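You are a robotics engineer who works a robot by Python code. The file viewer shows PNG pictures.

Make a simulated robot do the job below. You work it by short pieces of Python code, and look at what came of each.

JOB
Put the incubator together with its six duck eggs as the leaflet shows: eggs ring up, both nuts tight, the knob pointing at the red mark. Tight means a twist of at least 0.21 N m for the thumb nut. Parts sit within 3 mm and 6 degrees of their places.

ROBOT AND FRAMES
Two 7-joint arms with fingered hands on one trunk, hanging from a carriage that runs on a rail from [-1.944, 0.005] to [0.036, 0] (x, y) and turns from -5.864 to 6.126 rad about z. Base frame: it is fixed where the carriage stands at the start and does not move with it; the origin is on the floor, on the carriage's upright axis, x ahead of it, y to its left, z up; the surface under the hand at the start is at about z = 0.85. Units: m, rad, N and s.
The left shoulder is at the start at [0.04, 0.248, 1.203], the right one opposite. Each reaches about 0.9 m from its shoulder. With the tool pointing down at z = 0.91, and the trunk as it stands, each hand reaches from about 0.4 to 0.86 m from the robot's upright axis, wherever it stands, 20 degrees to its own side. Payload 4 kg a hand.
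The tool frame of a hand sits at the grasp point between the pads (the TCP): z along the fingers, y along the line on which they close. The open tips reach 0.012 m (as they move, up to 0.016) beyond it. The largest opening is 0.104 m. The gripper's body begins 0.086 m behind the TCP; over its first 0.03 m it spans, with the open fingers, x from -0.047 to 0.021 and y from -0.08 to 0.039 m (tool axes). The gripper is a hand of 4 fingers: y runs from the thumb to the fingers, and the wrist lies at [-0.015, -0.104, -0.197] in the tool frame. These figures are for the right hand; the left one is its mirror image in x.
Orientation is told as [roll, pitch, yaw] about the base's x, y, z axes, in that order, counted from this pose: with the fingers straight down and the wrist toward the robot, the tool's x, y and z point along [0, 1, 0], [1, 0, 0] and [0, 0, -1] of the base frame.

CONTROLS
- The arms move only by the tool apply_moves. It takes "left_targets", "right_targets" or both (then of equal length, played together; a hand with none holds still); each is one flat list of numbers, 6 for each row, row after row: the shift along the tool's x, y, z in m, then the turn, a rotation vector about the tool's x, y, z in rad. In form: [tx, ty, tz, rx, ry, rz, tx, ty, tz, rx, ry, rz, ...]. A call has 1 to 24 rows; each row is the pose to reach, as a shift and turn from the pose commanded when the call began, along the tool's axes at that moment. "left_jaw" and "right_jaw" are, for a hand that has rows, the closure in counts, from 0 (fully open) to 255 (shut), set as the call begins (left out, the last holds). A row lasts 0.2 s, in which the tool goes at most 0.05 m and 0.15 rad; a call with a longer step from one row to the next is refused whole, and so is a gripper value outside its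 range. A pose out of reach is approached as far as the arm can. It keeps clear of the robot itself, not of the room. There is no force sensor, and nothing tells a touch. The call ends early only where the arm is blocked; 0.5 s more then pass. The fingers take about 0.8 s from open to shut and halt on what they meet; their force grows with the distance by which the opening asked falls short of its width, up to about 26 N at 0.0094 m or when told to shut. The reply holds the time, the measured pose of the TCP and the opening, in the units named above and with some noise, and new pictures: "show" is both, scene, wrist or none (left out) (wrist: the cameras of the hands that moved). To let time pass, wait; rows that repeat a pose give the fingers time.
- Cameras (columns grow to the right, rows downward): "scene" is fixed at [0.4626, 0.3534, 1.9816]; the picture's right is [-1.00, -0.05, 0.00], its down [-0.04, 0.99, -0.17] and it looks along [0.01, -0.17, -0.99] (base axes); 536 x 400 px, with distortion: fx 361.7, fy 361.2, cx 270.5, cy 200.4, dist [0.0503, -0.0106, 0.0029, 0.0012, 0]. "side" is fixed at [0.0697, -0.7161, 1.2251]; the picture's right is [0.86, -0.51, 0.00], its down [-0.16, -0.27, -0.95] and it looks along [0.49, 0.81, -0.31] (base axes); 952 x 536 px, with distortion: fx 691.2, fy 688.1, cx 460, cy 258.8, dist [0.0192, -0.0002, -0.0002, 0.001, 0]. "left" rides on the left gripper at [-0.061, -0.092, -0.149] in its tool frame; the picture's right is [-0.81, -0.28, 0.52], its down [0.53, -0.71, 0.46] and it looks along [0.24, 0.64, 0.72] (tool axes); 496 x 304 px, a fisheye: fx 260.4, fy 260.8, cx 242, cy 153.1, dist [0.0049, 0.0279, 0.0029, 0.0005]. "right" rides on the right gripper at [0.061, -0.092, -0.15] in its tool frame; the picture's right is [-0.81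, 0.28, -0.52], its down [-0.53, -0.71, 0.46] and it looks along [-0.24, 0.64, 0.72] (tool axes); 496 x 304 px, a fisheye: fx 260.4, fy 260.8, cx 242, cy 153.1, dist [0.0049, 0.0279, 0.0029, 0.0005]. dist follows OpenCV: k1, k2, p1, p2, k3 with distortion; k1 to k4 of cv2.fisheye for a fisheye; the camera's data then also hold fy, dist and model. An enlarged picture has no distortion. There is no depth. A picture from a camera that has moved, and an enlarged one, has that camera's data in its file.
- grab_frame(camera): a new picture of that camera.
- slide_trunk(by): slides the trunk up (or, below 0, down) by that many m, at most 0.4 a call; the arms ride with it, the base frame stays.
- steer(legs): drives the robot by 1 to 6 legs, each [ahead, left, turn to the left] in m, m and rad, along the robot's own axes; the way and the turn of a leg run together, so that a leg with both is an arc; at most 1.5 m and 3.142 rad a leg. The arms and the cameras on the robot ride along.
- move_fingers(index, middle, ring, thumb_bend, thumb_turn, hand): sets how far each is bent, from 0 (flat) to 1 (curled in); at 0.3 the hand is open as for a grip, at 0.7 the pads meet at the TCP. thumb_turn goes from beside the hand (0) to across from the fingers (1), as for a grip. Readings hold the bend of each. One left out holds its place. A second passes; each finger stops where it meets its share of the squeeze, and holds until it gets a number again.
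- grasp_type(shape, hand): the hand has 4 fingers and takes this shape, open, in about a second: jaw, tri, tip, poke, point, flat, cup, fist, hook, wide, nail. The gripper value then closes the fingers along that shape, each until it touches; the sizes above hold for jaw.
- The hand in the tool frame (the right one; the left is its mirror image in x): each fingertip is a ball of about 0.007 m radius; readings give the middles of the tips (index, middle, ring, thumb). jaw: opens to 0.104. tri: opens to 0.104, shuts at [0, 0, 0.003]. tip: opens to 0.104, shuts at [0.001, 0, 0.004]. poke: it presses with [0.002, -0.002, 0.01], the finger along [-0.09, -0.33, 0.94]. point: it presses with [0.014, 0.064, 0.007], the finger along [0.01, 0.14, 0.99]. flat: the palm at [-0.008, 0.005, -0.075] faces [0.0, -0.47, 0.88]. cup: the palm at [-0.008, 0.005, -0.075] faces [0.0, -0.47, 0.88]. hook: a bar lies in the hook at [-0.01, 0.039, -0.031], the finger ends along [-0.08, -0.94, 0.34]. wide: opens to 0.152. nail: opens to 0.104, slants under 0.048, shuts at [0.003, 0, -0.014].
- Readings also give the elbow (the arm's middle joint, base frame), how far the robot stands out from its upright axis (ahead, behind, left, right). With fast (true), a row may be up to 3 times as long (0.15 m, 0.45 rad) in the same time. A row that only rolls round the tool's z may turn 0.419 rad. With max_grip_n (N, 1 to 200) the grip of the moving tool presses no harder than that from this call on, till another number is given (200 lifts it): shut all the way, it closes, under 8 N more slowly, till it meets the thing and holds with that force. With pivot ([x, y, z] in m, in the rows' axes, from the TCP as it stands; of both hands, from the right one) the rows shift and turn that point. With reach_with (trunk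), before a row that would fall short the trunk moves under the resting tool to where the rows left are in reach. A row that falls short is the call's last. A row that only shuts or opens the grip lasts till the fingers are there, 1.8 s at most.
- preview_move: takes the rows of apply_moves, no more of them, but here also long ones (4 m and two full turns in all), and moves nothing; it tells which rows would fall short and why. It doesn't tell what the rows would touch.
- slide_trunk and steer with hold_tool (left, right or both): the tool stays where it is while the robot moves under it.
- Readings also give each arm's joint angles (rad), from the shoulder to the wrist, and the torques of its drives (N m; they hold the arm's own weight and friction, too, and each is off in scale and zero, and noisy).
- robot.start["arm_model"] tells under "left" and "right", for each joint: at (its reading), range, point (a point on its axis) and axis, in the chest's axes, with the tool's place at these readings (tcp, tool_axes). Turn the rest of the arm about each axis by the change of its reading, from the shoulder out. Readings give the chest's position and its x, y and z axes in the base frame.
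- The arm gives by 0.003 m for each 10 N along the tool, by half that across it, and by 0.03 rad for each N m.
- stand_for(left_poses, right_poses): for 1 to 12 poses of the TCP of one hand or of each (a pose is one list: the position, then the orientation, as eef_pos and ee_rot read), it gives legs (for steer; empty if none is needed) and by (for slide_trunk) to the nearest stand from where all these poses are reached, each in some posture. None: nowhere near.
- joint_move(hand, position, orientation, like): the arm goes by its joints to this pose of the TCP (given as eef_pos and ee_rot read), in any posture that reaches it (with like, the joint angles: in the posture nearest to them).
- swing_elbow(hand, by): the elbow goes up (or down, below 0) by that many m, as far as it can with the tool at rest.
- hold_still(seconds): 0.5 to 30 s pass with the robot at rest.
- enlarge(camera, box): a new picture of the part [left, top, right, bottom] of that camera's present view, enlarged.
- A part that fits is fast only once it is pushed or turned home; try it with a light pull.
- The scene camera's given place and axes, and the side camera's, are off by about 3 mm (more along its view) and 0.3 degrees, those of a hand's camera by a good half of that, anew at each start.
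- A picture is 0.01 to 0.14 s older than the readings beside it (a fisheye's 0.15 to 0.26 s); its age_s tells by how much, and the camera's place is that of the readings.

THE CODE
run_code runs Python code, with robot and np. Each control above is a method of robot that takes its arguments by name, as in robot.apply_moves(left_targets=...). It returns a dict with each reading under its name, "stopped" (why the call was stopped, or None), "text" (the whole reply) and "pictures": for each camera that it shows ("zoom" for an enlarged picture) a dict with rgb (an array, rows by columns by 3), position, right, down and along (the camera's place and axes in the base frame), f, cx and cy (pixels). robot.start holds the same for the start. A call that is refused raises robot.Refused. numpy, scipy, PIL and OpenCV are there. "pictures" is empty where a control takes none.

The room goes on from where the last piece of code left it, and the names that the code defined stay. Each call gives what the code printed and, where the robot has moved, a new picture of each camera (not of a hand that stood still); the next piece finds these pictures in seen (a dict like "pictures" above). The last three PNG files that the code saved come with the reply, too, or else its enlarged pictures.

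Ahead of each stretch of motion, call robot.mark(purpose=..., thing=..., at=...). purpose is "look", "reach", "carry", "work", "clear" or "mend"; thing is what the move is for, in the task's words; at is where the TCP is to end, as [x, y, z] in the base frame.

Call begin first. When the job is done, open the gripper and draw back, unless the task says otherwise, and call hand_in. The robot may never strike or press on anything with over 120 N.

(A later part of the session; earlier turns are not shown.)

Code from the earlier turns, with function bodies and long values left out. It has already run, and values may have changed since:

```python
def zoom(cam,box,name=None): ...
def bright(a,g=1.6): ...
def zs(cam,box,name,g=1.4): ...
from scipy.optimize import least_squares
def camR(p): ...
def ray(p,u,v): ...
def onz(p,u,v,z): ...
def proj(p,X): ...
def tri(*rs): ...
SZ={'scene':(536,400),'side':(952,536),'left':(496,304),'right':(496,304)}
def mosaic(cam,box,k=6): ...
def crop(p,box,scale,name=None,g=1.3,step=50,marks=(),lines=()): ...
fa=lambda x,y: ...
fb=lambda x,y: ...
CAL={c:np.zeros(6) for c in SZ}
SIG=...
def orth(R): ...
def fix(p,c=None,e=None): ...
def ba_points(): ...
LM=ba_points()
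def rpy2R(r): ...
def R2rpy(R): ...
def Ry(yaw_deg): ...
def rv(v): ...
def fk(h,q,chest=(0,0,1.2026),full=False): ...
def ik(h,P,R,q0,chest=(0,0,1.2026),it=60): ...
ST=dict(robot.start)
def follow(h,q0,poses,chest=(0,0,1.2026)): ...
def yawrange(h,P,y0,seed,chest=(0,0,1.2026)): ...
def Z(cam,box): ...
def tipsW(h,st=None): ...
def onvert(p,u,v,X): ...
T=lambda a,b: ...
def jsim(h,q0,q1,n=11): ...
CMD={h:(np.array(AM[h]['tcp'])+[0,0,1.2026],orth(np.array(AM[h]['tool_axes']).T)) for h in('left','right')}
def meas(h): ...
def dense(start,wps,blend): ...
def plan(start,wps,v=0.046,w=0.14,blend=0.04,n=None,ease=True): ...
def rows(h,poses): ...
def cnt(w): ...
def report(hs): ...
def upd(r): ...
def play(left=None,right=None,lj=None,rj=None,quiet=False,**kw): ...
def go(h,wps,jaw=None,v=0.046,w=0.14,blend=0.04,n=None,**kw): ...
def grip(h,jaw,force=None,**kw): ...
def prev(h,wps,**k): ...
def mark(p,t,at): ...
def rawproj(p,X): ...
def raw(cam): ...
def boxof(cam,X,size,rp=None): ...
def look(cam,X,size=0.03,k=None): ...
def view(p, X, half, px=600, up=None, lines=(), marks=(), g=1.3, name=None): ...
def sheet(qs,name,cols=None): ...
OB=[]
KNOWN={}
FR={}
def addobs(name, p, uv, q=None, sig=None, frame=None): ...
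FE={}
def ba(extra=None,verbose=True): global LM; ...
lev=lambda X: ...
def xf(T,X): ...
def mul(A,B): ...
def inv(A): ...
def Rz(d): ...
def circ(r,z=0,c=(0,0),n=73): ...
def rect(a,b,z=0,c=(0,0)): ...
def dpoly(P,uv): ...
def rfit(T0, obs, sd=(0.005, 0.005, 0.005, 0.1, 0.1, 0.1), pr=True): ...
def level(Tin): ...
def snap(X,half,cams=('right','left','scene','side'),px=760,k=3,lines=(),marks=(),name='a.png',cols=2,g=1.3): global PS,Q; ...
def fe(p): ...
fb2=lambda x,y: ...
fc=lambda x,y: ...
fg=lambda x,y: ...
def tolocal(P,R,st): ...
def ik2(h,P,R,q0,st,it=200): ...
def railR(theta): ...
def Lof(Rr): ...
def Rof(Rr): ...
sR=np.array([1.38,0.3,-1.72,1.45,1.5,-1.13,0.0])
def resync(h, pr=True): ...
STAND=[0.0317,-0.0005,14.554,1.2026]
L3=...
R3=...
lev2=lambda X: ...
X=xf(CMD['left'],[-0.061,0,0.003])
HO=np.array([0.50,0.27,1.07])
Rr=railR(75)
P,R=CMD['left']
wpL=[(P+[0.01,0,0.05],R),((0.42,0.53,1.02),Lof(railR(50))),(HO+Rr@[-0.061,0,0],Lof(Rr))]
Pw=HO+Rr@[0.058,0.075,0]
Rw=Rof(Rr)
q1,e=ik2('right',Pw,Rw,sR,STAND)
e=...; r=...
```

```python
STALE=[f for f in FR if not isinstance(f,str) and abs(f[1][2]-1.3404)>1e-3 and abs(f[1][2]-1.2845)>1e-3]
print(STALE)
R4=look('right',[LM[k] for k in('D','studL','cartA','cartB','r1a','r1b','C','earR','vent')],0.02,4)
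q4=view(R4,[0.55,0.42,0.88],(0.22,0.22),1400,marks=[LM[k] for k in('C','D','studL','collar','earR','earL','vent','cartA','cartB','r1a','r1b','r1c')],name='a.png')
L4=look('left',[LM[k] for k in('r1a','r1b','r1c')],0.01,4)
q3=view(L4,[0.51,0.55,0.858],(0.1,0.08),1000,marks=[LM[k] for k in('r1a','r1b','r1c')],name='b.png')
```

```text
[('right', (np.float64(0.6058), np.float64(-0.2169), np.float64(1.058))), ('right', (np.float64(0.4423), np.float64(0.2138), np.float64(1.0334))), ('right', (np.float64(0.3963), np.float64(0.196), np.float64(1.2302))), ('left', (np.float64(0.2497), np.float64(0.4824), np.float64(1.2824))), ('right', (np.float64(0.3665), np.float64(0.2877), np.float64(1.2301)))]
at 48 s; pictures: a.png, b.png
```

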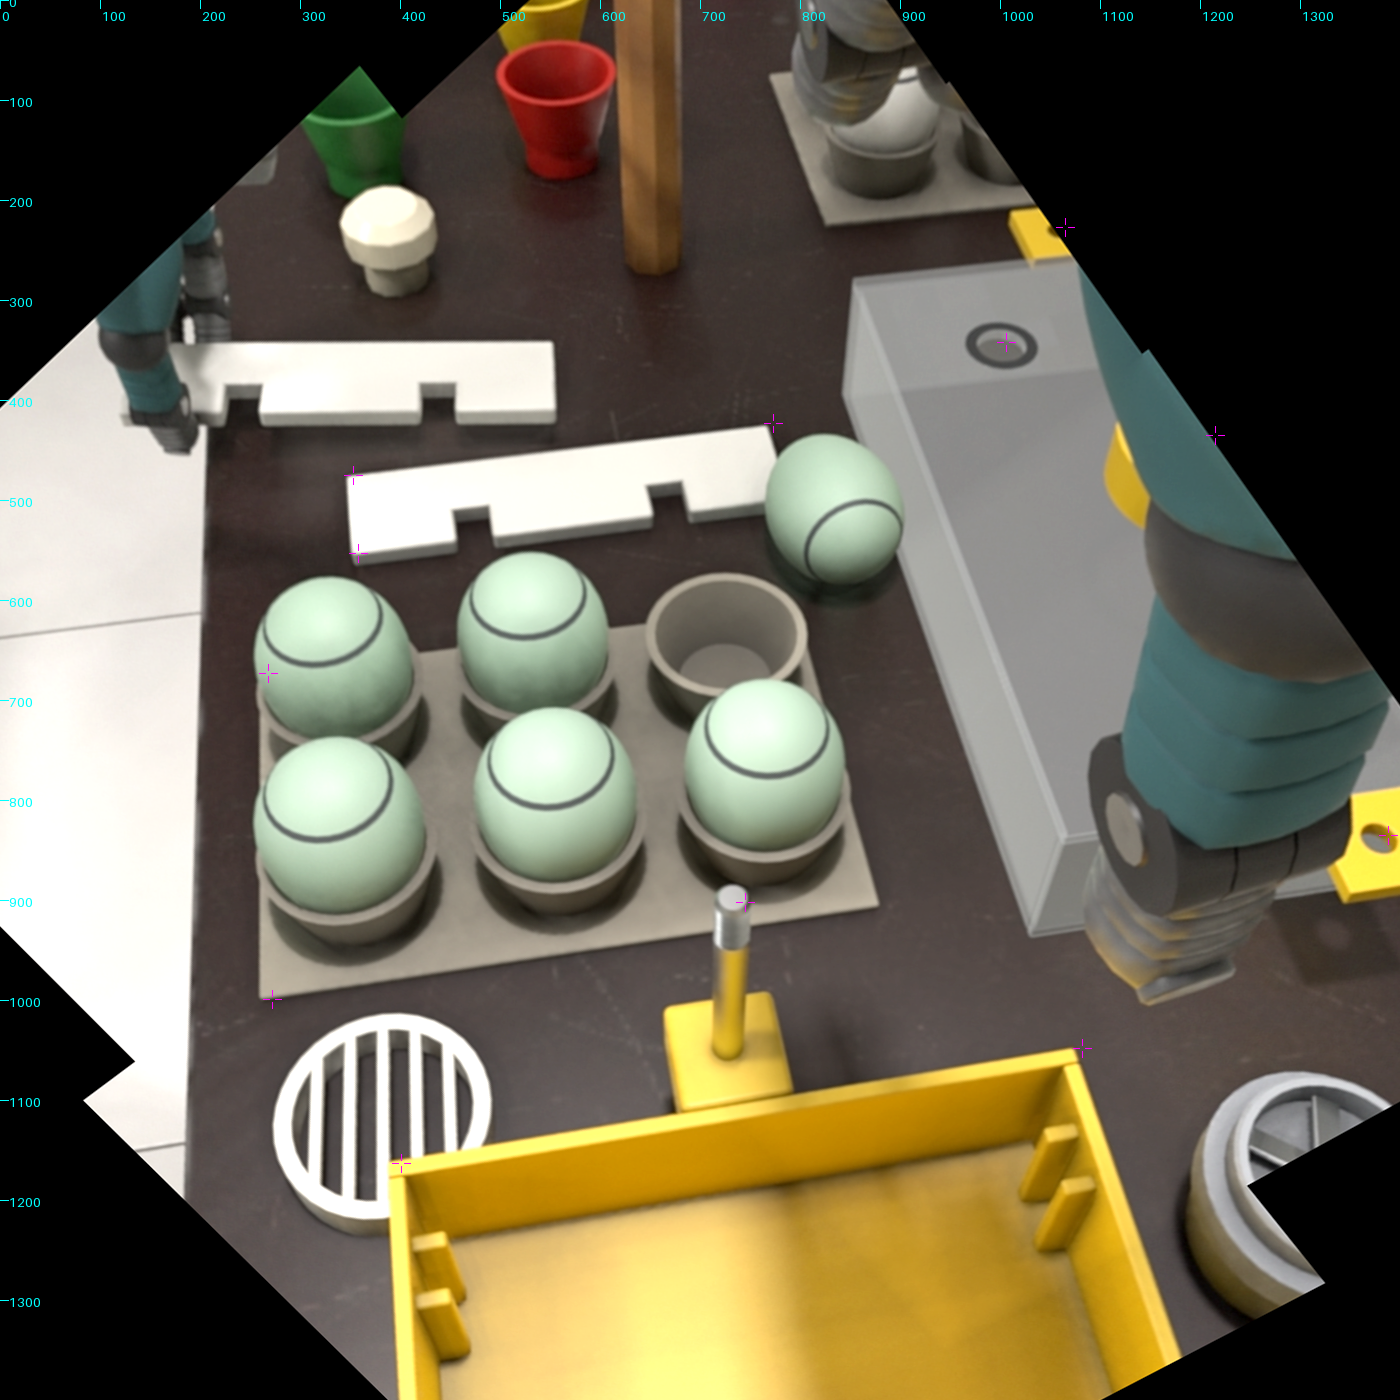

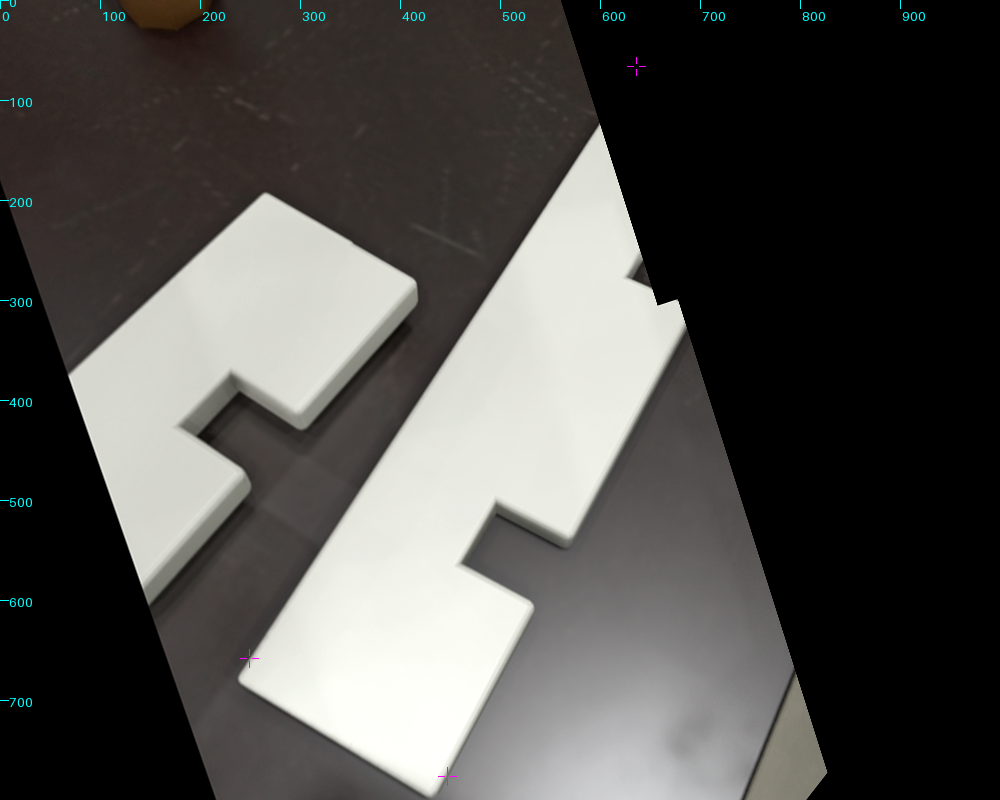

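```python
for k,uv in(('C',(1074,1048)),('D',(388,1161)),('studL',(732,897)),('earR',(1379,838)),('vent',(1002,346)),('cartA',(260,997)),('r1a',(768,425)),('r1b',(346,477)),('r1c',(352,555))): addobs(k,R4,uv,q4)
for k,uv in(('r1b',(238,678)),('r1c',(432,794))): addobs(k,L4,uv,q3,2e-3)
key=lambda p:(p['cam'],tuple(np.round(p['position'],4)))
EP1={key(p) for p in(L3,R3,L4,R4)}
OFF=np.zeros(3)
def ba(extra=None,verbose=True):
    global OFF
    names=sorted({o[0] for o in OB}); cams=list(SZ); frs=[f for f in FR if not isinstance(f,str)]
    def pose(fr,C,E,off):
        F=FR[fr]; c=C[F['cam']]+(E[fr] if fr in E else 0); p,R=F['pos']+F['R']@c[:3],F['R']@rv(c[3:])
        if fr in EP1: A=rv([0,0,off[2]]); p,R=A@p+[off[0],off[1],0],A@R
        return p,R
    X0=[]
    for k in names:
        if k in KNOWN: X0.append(KNOWN[k][0])
        elif k in LM: X0.append(LM[k])
        else:
            rs=[]
            for n,fr,dc,sg in OB:
                if n==k: o,R=pose(fr,CAL,{},OFF); rs.append((o,R@dc))
            X0.append(tri(*rs)[0])
    ni={k:i for i,k in enumerate(names)}; nf=27+6*len(frs)
    I=np.array([ni[o[0]] for o in OB]); fl=list(FR); J=np.array([fl.index(o[1]) for o in OB]); DC=np.array([o[2] for o in OB]); SG=np.array([o[3] for o in OB])
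    def res(x):
        C={c:x[6*i:6*i+6] for i,c in enumerate(cams)}; E={f:x[27+6*i:33+6*i] for i,f in enumerate(frs)}; X=x[nf:].reshape(-1,3)
        P=[pose(f,C,E,x[24:27]) for f in fl]; O=np.array([p[0] for p in P])[J]; R=np.array([p[1] for p in P])[J]
        v=np.einsum('nij,ni->nj',R,X[I]-O); v/=np.linalg.norm(v,axis=1)[:,None]
        r=[((v-DC)/SG[:,None]).ravel()]+[C[c]/SIG[c] for c in cams]+[E[f]/np.array([2e-3 if f in STALE else 8e-4]*3+[.004 if f in STALE else .0025]*3) for f in frs]+[x[24:27]/[.002,.002,.003]]
        r+=[(X[ni[k]]-v_[0])/v_[1] for k,v_ in KNOWN.items() if k in ni]
        if extra: r.append(np.array(extra(dict(zip(names,X)))))
        return np.concatenate(r)
    x0=np.concatenate([np.concatenate([CAL[c] for c in cams]),OFF,np.zeros(6*len(frs)),np.ravel(X0)])
    s=least_squares(res,x0,x_scale=0.001,loss='soft_l1',f_scale=2.5)
    for i,c in enumerate(cams): CAL[c]=s.x[6*i:6*i+6]
    for i,f in enumerate(frs): FE[f]=s.x[27+6*i:33+6*i]
    OFF=s.x[24:27]; LM.update(dict(zip(names,s.x[nf:].reshape(-1,3))))
    e=np.linalg.norm(s.fun[:3*len(OB)].reshape(-1,3),axis=1); sd=np.sqrt(np.diag(np.linalg.inv(s.jac.T@s.jac)))
    print('rms',np.sqrt(np.mean(e**2)),'bad',[(OB[i][0],round(e[i],1)) for i in np.where(e>3)[0]],'OFF',OFF,sd[24:27])
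    for i,c in enumerate(cams): print(c,CAL[c],sd[6*i:6*i+6])
    for k in KNOWN: print(k,np.round((LM[k]-KNOWN[k][0])*1000,1),end='; ')
    print()
for k in('ix1','md1'): KNOWN[k]=(KNOWN[k][0],0.003)
for k in('th0','ix0','md0','rg0'): KNOWN[k]=(KNOWN[k][0],0.0013)
lev3=lambda X:lev2(X)+[(X['tray1'][2]-0.014-(X['r1a'][2]-0.008))/7e-4,(np.linalg.norm(X['studL']-X['studR'])-0.28)/4e-4]
ba(lev3)
for k in('A','B','C','D','studL','studR','shaft','earR','earL','collar','r1a','r1b','tray1','nut1'): print(k,LM[k])
for k,v in FE.items(): print(k[0],np.round(k[1],2),v)
```

```text
rms 0.8338108934205749 bad [] OFF [ 0.0007 -0.0003  0.0003] [0.0012 0.0012 0.0017]
scene [-0.0018 -0.0015 -0.0045  0.0024 -0.0034  0.0029] [0.0022 0.0018 0.0014 0.0015 0.0021 0.0016]
side [ 0.0016 -0.0004 -0.0011  0.     -0.0029 -0.0011] [0.0015 0.0012 0.0016 0.0011 0.0016 0.0014]
left [-0.0005  0.0011  0.0016 -0.0005 -0.0029  0.0006] [0.001  0.001  0.0011 0.0021 0.0021 0.002 ]
right [-0.0002  0.0001 -0.0013  0.0051  0.0009  0.    ] [0.0009 0.0009 0.001  0.002  0.0018 0.0017]
th1 [0.6 0.7 2.1]; ix1 [ 0.2 -4.1  3.4]; md1 [-0.6 -4.2  3.9]; th0 [-0.9  0.6 -0.4]; ix0 [-0.5  0.4 -0.1]; md0 [-0.2  0.2 -0.8]; rg0 [-0.3  0.3 -0.9]; 
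A [0.45   0.0251 0.906 ]
B [0.6195 0.0251 0.9058]
C [0.6198 0.2745 0.9059]
D [0.4502 0.275  0.9063]
studL [0.5351 0.29   0.9773]
studR [0.5343 0.01   0.9774]
shaft [0.4267 0.1326 0.8995]
earR [0.7224 0.3196 0.9063]
earL [0.7232 0.5997 0.9067]
collar [0.7225 0.4595 0.9267]
r1a [0.6032 0.5638 0.8583]
r1b [0.4428 0.5632 0.8583]
tray1 [ 0.4942 -0.3396  0.8646]
nut1 [ 0.4192 -0.0599  0.8666]
left [0.33 0.41 1.28] [ 0.0002 -0.0001  0.0003  0.0007  0.0004 -0.0009]
right [0.54 0.01 1.34] [ 0.0004  0.0002  0.0002  0.001   0.0005 -0.0022]
right [ 0.61 -0.22  1.06] [ 0.0019 -0.0037 -0.0031 -0.002   0.0057  0.0035]
right [0.44 0.21 1.03] [-0.0003 -0.0005 -0.0025  0.0023 -0.0025  0.0093]
left [0.33 0.41 1.28] [-0.0003  0.0006  0.0004 -0.0023 -0.0024  0.0019]
right [0.4  0.2  1.23] [-0.0009  0.0011  0.0032 -0.0007 -0.0006 -0.0011]
left [0.25 0.48 1.28] [-0.0008  0.0007 -0.0013  0.0016 -0.0013 -0.0003]
right [0.37 0.29 1.23] [-0.0017 -0.0007  0.0012  0.0012 -0.0033 -0.0001]
right [0.5  0.12 1.26] [-0.0003  0.0003 -0.0002  0.0017  0.0006 -0.0014]
left [0.44 0.51 1.03] [ 0.0002 -0.0004 -0.0003  0.0005  0.0004 -0.0004]
at 48 s; pictures: none, as the robot has not moved
```

```python
def go(h,wps,jaw=None,v=0.046,w=0.14,blend=0.04,n=None,settle=0,**kw):
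    p=plan(CMD[h],wps,v,w,blend,n); p+=[p[-1]]*settle
    return play(**{h:p,('lj' if h=='left' else 'rj'):jaw},**kw)
def railmodel():
    o=np.array([[-.08,-.02],[.08,-.02],[.08,.02],[.043,.02],[.043,.0035],[.029,.0035],[.029,.02],[-.029,.02],[-.029,.0035],[-.043,.0035],[-.043,.02],[-.08,.02],[-.08,-.02]])
    return [np.c_[o,np.full(len(o),s*.004)] for s in(1,-1)]
P,R=CMD['left']
mark('carry','rail',HO+Rr@[-0.061,0,0])
pl=plan(CMD['left'],wpL,v=0.042,w=0.12); pl+=[pl[-1]]*2
pr=plan(CMD['right'],[(HO+Rr@[0.058,0.055,0],Rw)],n=len(pl)-2)
play(left=pl,right=pr,rj=cnt(0.036))
Trail=(HO+Rr@[0,0,0.003],Rr)
snap(HO,0.1,cams=('left','right','side','scene'),k=3,px=760,lines=[xf(Trail,m) for m in railmodel()]);
```

```text
MSG ["left joints allow a turn about the tool's z of: [1.222, -0.873]", "right joints allow a turn about the tool's z of: [2.793, -1.222]"]
left t 51.5 P [0.4381 0.2673 1.0693] rpy [ 0.2 74.7 90.1] err mm [-0.9 -2.7 -0.7] deg [ 0.29  0.06 -0.15] w 0.0348 q [-0.866, 2.154, 0.75, 1.861, 2.56, -1.093, 1.723]
   tips [[-0.0093, 0.0236, 0.0042], [0.0081, 0.0244, 0.0037], [0.0247, -0.0032, -0.066], [-0.0008, -0.0261, 0.0032]] bend [0.57, 0.57, 1.0, 0.56, 1.0] tq [13.37, 3.9, 7.84, -2.56, 0.47, 0.22, -0.09]
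right t 51.5 P [0.5566 0.2571 1.1245] rpy [  0.2 -15.   90.2] err mm [-1.4  1.3  1.4] deg [0.01 0.22 0.3 ] w 0.037 q [1.508, 0.297, -1.25, 1.382, 1.7, -0.979, -0.3]
   tips [[0.0074, 0.0257, 0.0039], [-0.0096, 0.0235, 0.0043], [-0.0252, -0.0068, -0.0548], [0.0001, -0.0249, 0.0034]] bend [0.56, 0.57, 0.95, 0.55, 1.0] tq [20.54, 0.09, 5.08, 1.66, 0.48, 1.09, 0.35]
at 52 s; pictures: scene, right, left, side, a.png
```

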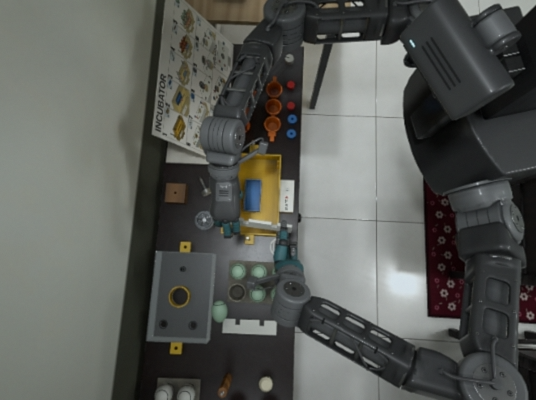

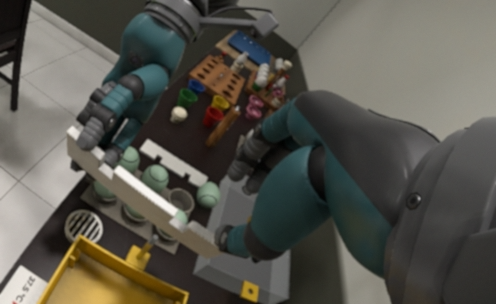

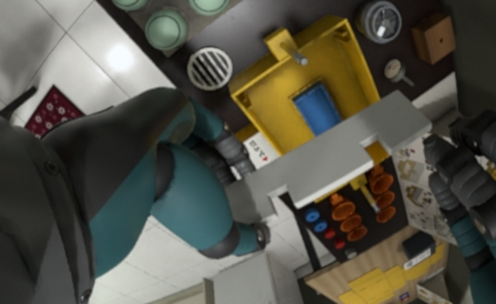

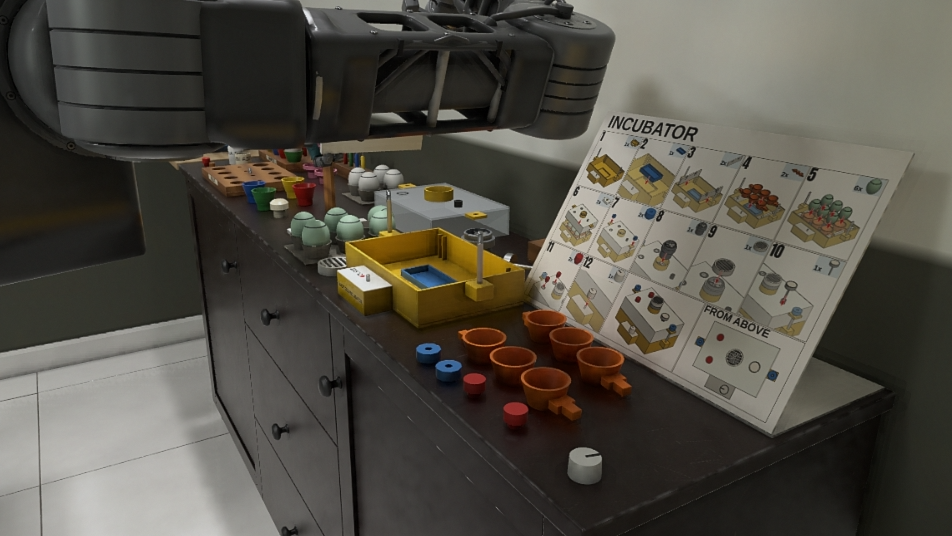

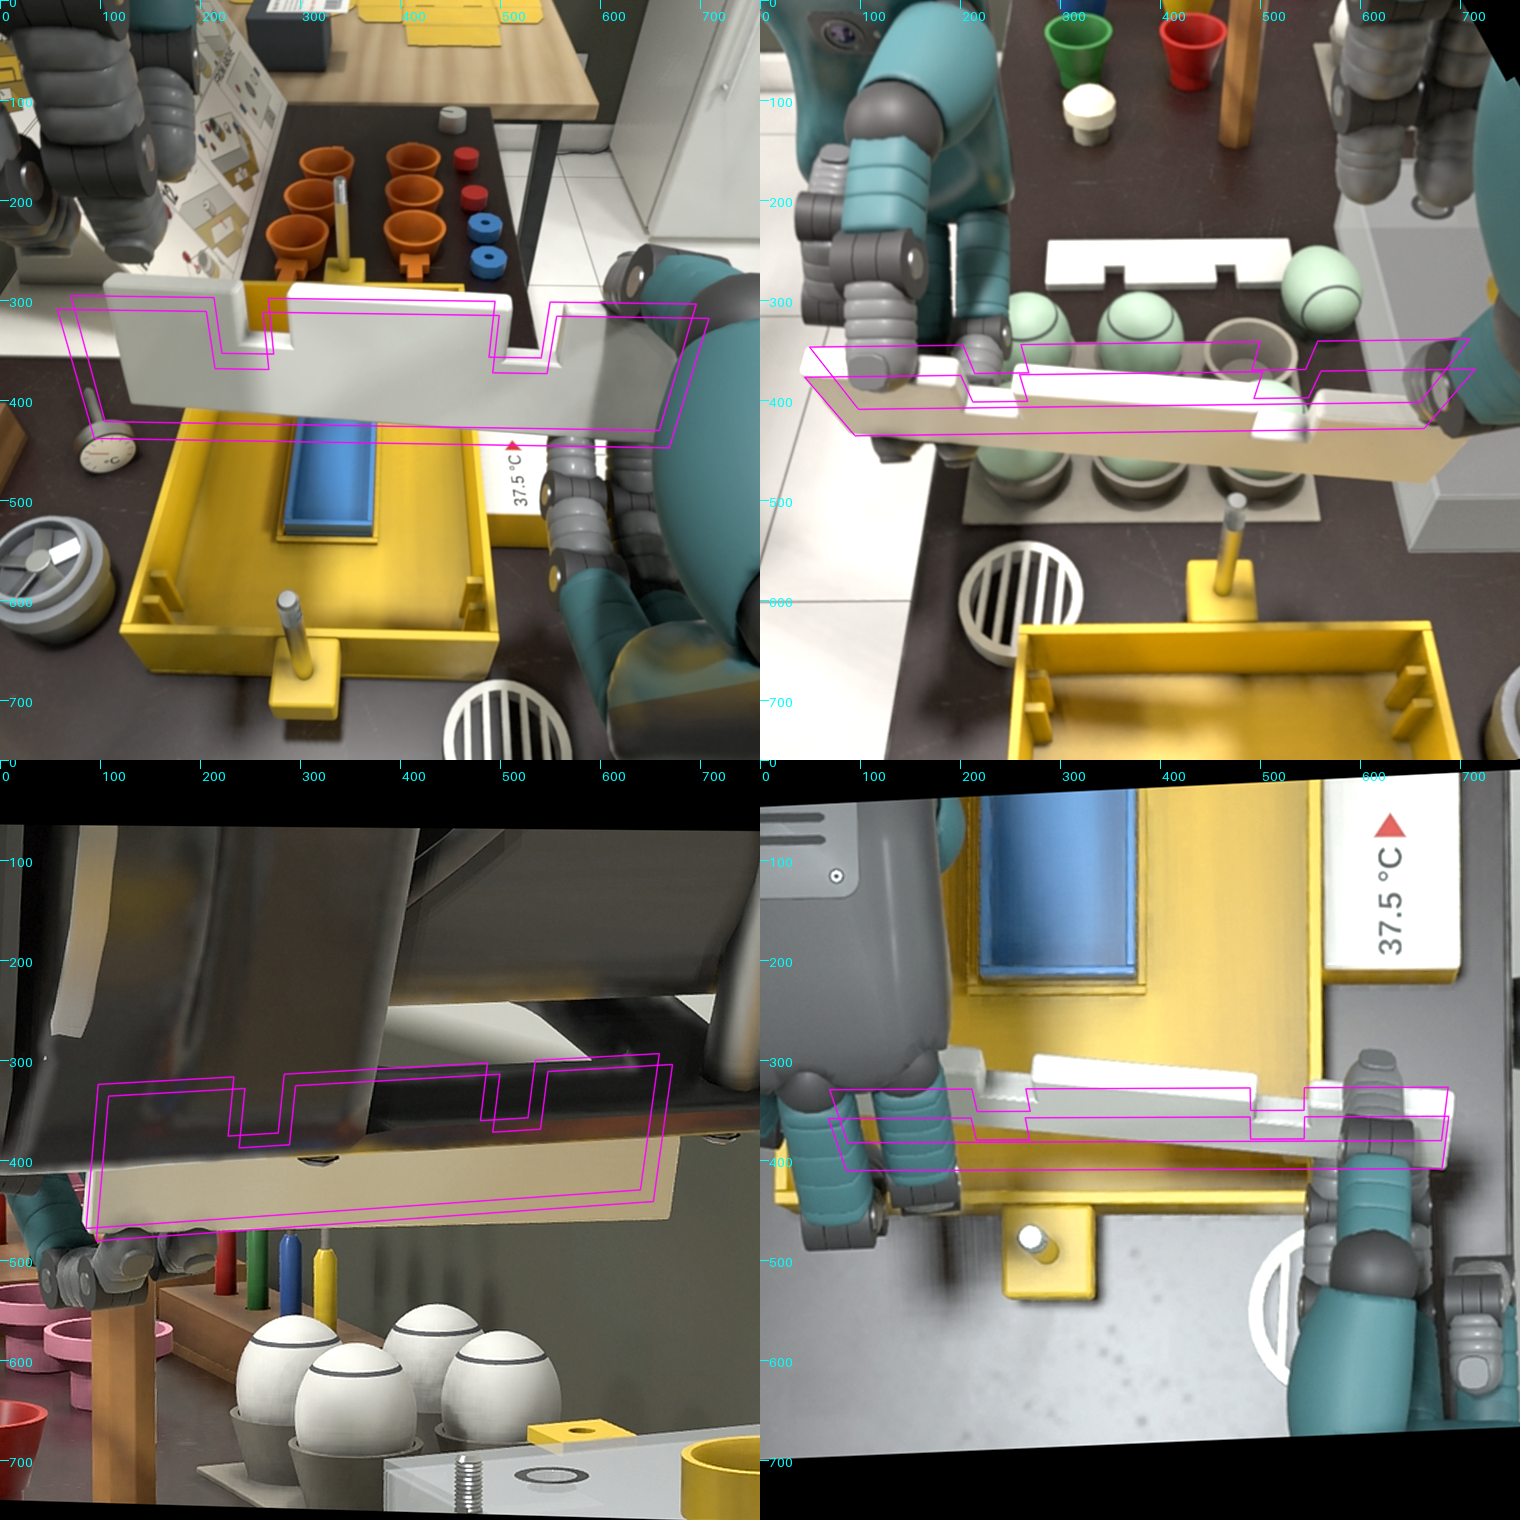

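```python
t=.004
ob=[(Q['left'],(103,283),(.08,.02,-t)),(Q['left'],(131,402),(.08,-.02,-t)),(Q['left'],(288,292),(.029,.02,-t)),(Q['left'],(512,303),(-.029,.02,-t)),
(Q['right'],(40,374),(-.08,.02,t)),(Q['right'],(667,482),(.08,-.02,t)),(Q['right'],(496,411),(.029,.02,t)),(Q['right'],(253,391),(-.029,.02,t)),
(Q['side'],(669,459),(.08,-.02,t)),(Q['side'],(93,476),(-.08,-.02,t)),(Q['scene'],(273,294),(.029,.02,t)),(Q['scene'],(497,315),(-.029,.02,t)),(Q['scene'],(695,333),(-.08,.02,t))]
Trail=rfit(Trail,ob,sd=(.02,.02,.02,.3,.3,.3))
print(Trail[1]); TinL=mul(inv(meas('left')),Trail); print(TinL)
Pg=xf(Trail,[0.058,0.02-0.007+0.0037,0]); Rg=Rof(Trail[1]); print(Pg,np.degrees(R2rpy(Rg)))
prev('right',[(xf(Trail,[0.058,0.045,0]),Rg),(Pg,Rg),((0.593,0.253,0.96),Ry(90)),((0.593,0.253,0.912),Ry(90))])
for c in Q: Q[c]=view(PS[c],HO,0.1,760,lines=[xf(Trail,m) for m in railmodel()])
sheet(list(Q.values()),'a.png',2)
```

```text
fit [0.4975 0.2596 1.0676] rot [104.    1.4  -6.1] res mm [-3.  -0.8 -2.2  0.  -2.8  0.  -2.1  1.  -1.4 -0.7 -1.4  0.7 -0.9  0.  -1.7 -0.3  0.2  1.2 -1.8  0.9  1.4 -1.1  0.9 -0.8  0.7 -0.3]
[[ 0.994  -0.0026 -0.1095]
 [-0.1068 -0.2422 -0.9643]
 [-0.024   0.9702 -0.241 ]]
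(array([-0.0595, -0.0004,  0.0077]), array([[-0.9943,  0.003 ,  0.1066],
       [-0.0053, -0.9997, -0.0217],
       [ 0.1066, -0.0222,  0.9941]]))
[0.5551 0.2493 1.0824] [  1.4161 -13.9464  83.5242]
7 every row is in reach
right fingertips at the last pose, as now bent (base frame): [[0.585, 0.278, 0.908], [0.602, 0.277, 0.908], [0.618, 0.246, 0.967], [0.593, 0.228, 0.909]]
at 52 s; pictures: scene, side, a.png
```

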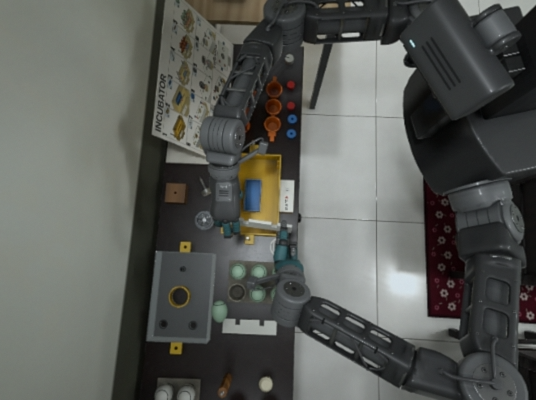

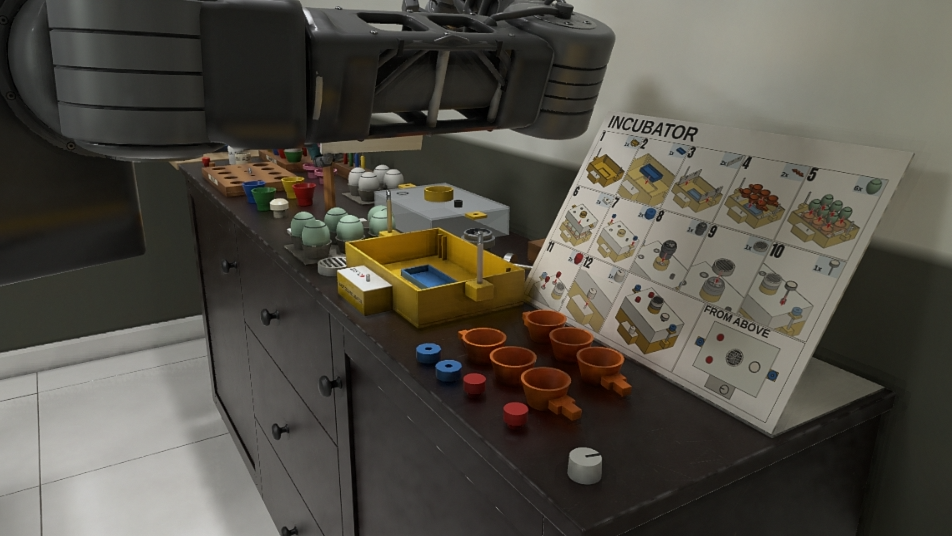

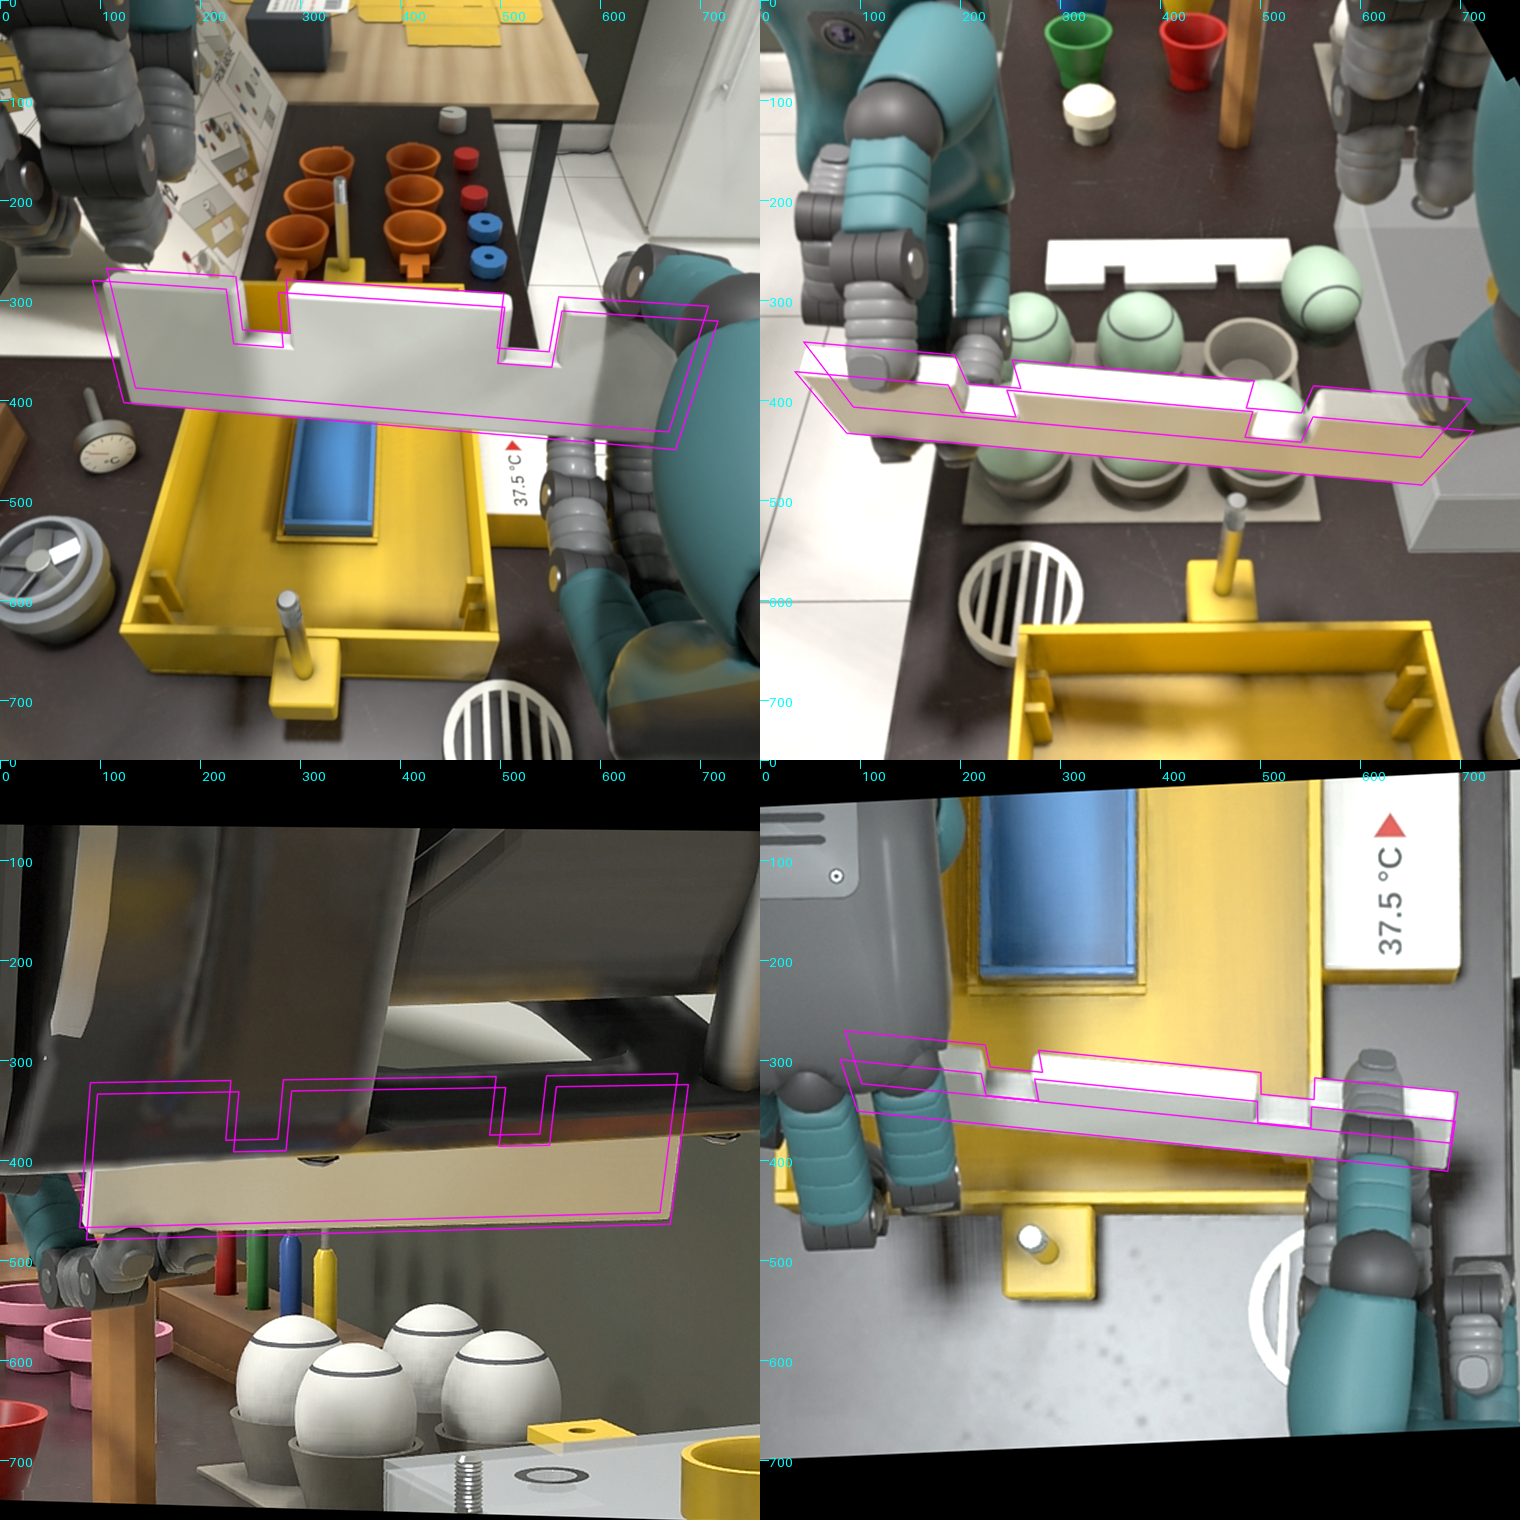

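```python
Pg=xf(Trail,[0.061,0.02-0.008+0.0037,0])
mark('reach','rail',Pg)
go('right',[(xf(Trail,[0.061,0.04,0]),Rg),(Pg,Rg)],v=0.015,blend=0.01)
grip('right',255,24)
snap(xf(Trail,[0.05,0,0]),0.05,cams=('left','right'),k=4,px=700,lines=[xf(Trail,m) for m in railmodel()]);
```

```text
MSG ["right joints allow a turn about the tool's z of: [2.793, -1.396]"]
right t 52.9 P [0.5583 0.251  1.0831] rpy [  1.6 -14.   83.6] err mm [0.2 1.7 1.7] deg [0.11 0.17 0.12] w 0.037 q [1.464, 0.34, -1.309, 1.463, 1.58, -0.902, -0.138]
   tips [[0.0074, 0.0257, 0.0039], [-0.0096, 0.0235, 0.0043], [-0.0252, -0.0068, -0.0548], [0.0001, -0.0249, 0.0034]] bend [0.56, 0.57, 0.95, 0.55, 1.0] tq [21.07, -0.05, 5.47, 2.08, 0.33, 1.15, 0.34]
MSG ["right joints allow a turn about the tool's z of: [2.793, -1.396]"]
right t 54.8 P [0.5582 0.251  1.0835] rpy [  1.6 -14.2  83.6] err mm [0.1 1.7 2.1] deg [0.22 0.16 0.12] w 0.0049 q [1.464, 0.34, -1.307, 1.463, 1.581, -0.902, -0.138]
   tips [[0.0089, 0.0049, 0.0043], [-0.0085, 0.0062, 0.0027], [-0.0252, -0.0068, -0.0548], [-0.0001, -0.0149, 0.0036]] bend [0.7, 0.7, 0.95, 0.65, 1.0] tq [20.81, -0.56, 5.06, 1.54, 0.31, 1.06, 0.42]
at 55 s; pictures: scene, right, side, a.png
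```

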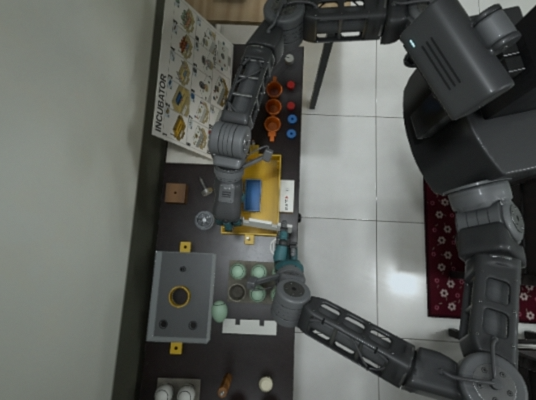

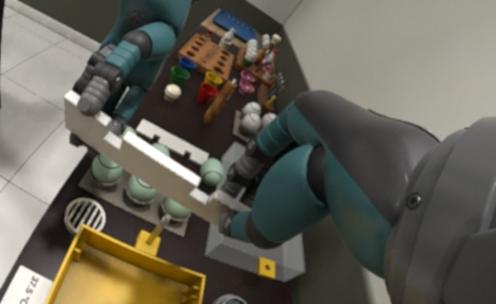

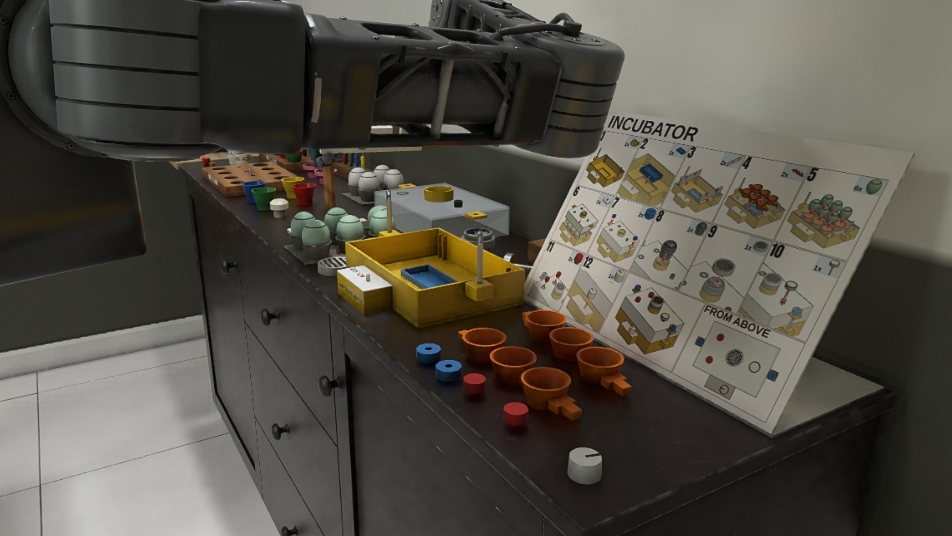

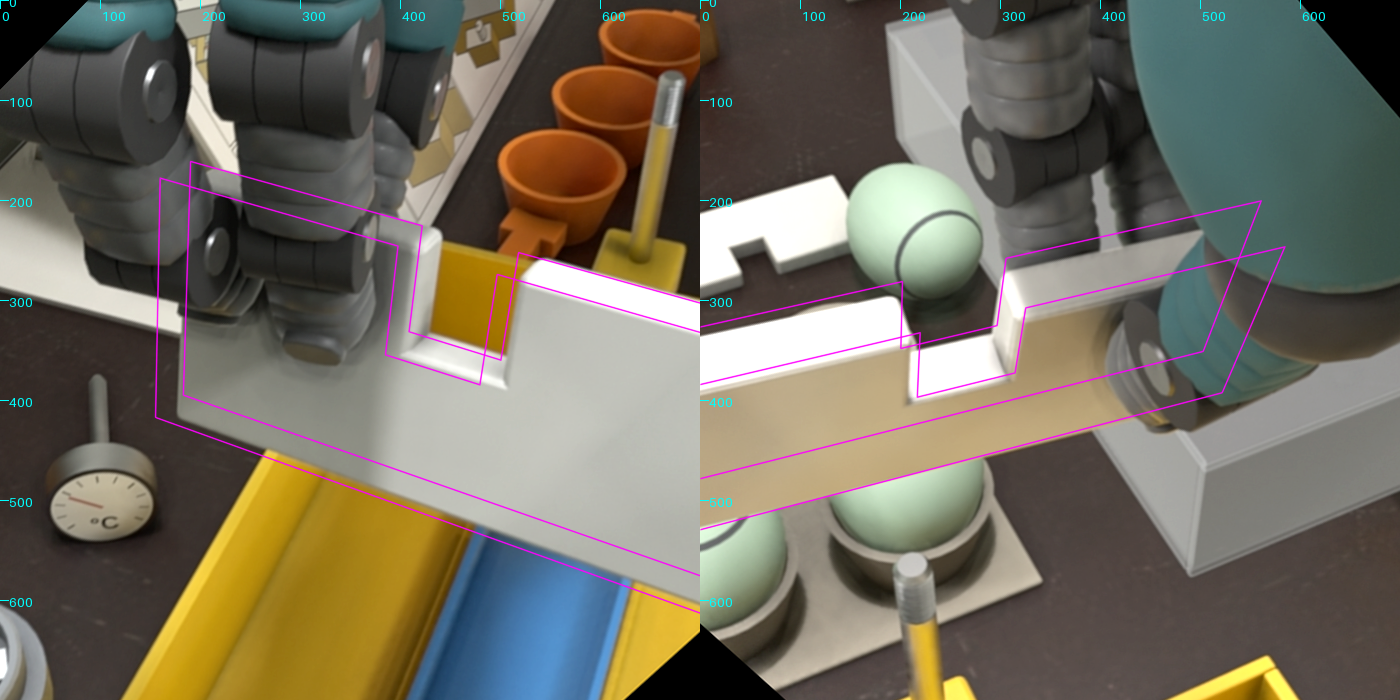

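```python
TB=(np.array([0.5349,0.1499,0.858]),Rz(-0.05))
P,R=CMD['left']
mark('clear','rail',(0.45,0.38,1.08))
pl=[(P,R)]*2+plan((P,R),[(P+R@[0,0,-0.04],R),((0.45,0.38,1.08),Lof(railR(60)))],v=0.03,blend=0.02)
play(left=pl,lj=cnt(0.06),quiet=True)
TinR=mul(inv(meas('right')),Trail); print(TinR[0])
Rup=railR(90)
Hs=np.array([0.5349+0.061,0.2529+0.003,0.906+0.014+0.0357])
mark('carry','rail',(Hs[0],Hs[1],0.914))
go('right',[(Hs+[-0.005,-0.005,0.06],Ry(90)),(Hs,Ry(90))],v=0.035,blend=0.02,settle=2)
Tn=mul(meas('right'),TinR)
slot=lambda y:[rect(.004,.0015,0.899,(0.5349+sx*0.077,y+sy*0.0065)) for sx in(1,-1) for sy in(1,-1)]
snap(np.array([0.535,0.253,0.92]),0.11,cams=('left','right','side','scene'),k=3,px=760,lines=[xf(Tn,m) for m in railmodel()]);
```

```text
MSG ["left joints allow a turn about the tool's z of: [1.571, -1.222]"]
[ 0.0608 -0.0018  0.0171]
MSG ["right joints allow a turn about the tool's z of: [2.269, -0.524]"]
right t 59.6 P [0.5979 0.2564 0.9567] rpy [ 0.1 -0.3 90.1] err mm [2.  0.5 1. ] deg [0.29 0.11 0.13] w 0.0022 q [1.398, 0.131, -1.422, 1.058, 1.649, -1.005, -0.485]
   tips [[0.0076, 0.0058, 0.0028], [-0.0097, 0.0045, 0.0025], [-0.0248, -0.0045, -0.0649], [0.001, -0.0121, 0.0037]] bend [0.7, 0.71, 1.0, 0.66, 1.0] tq [22.32, -0.64, 4.35, 2.35, 0.55, 0.95, 0.43]
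at 60 s; pictures: scene, right, left, side, a.png
```

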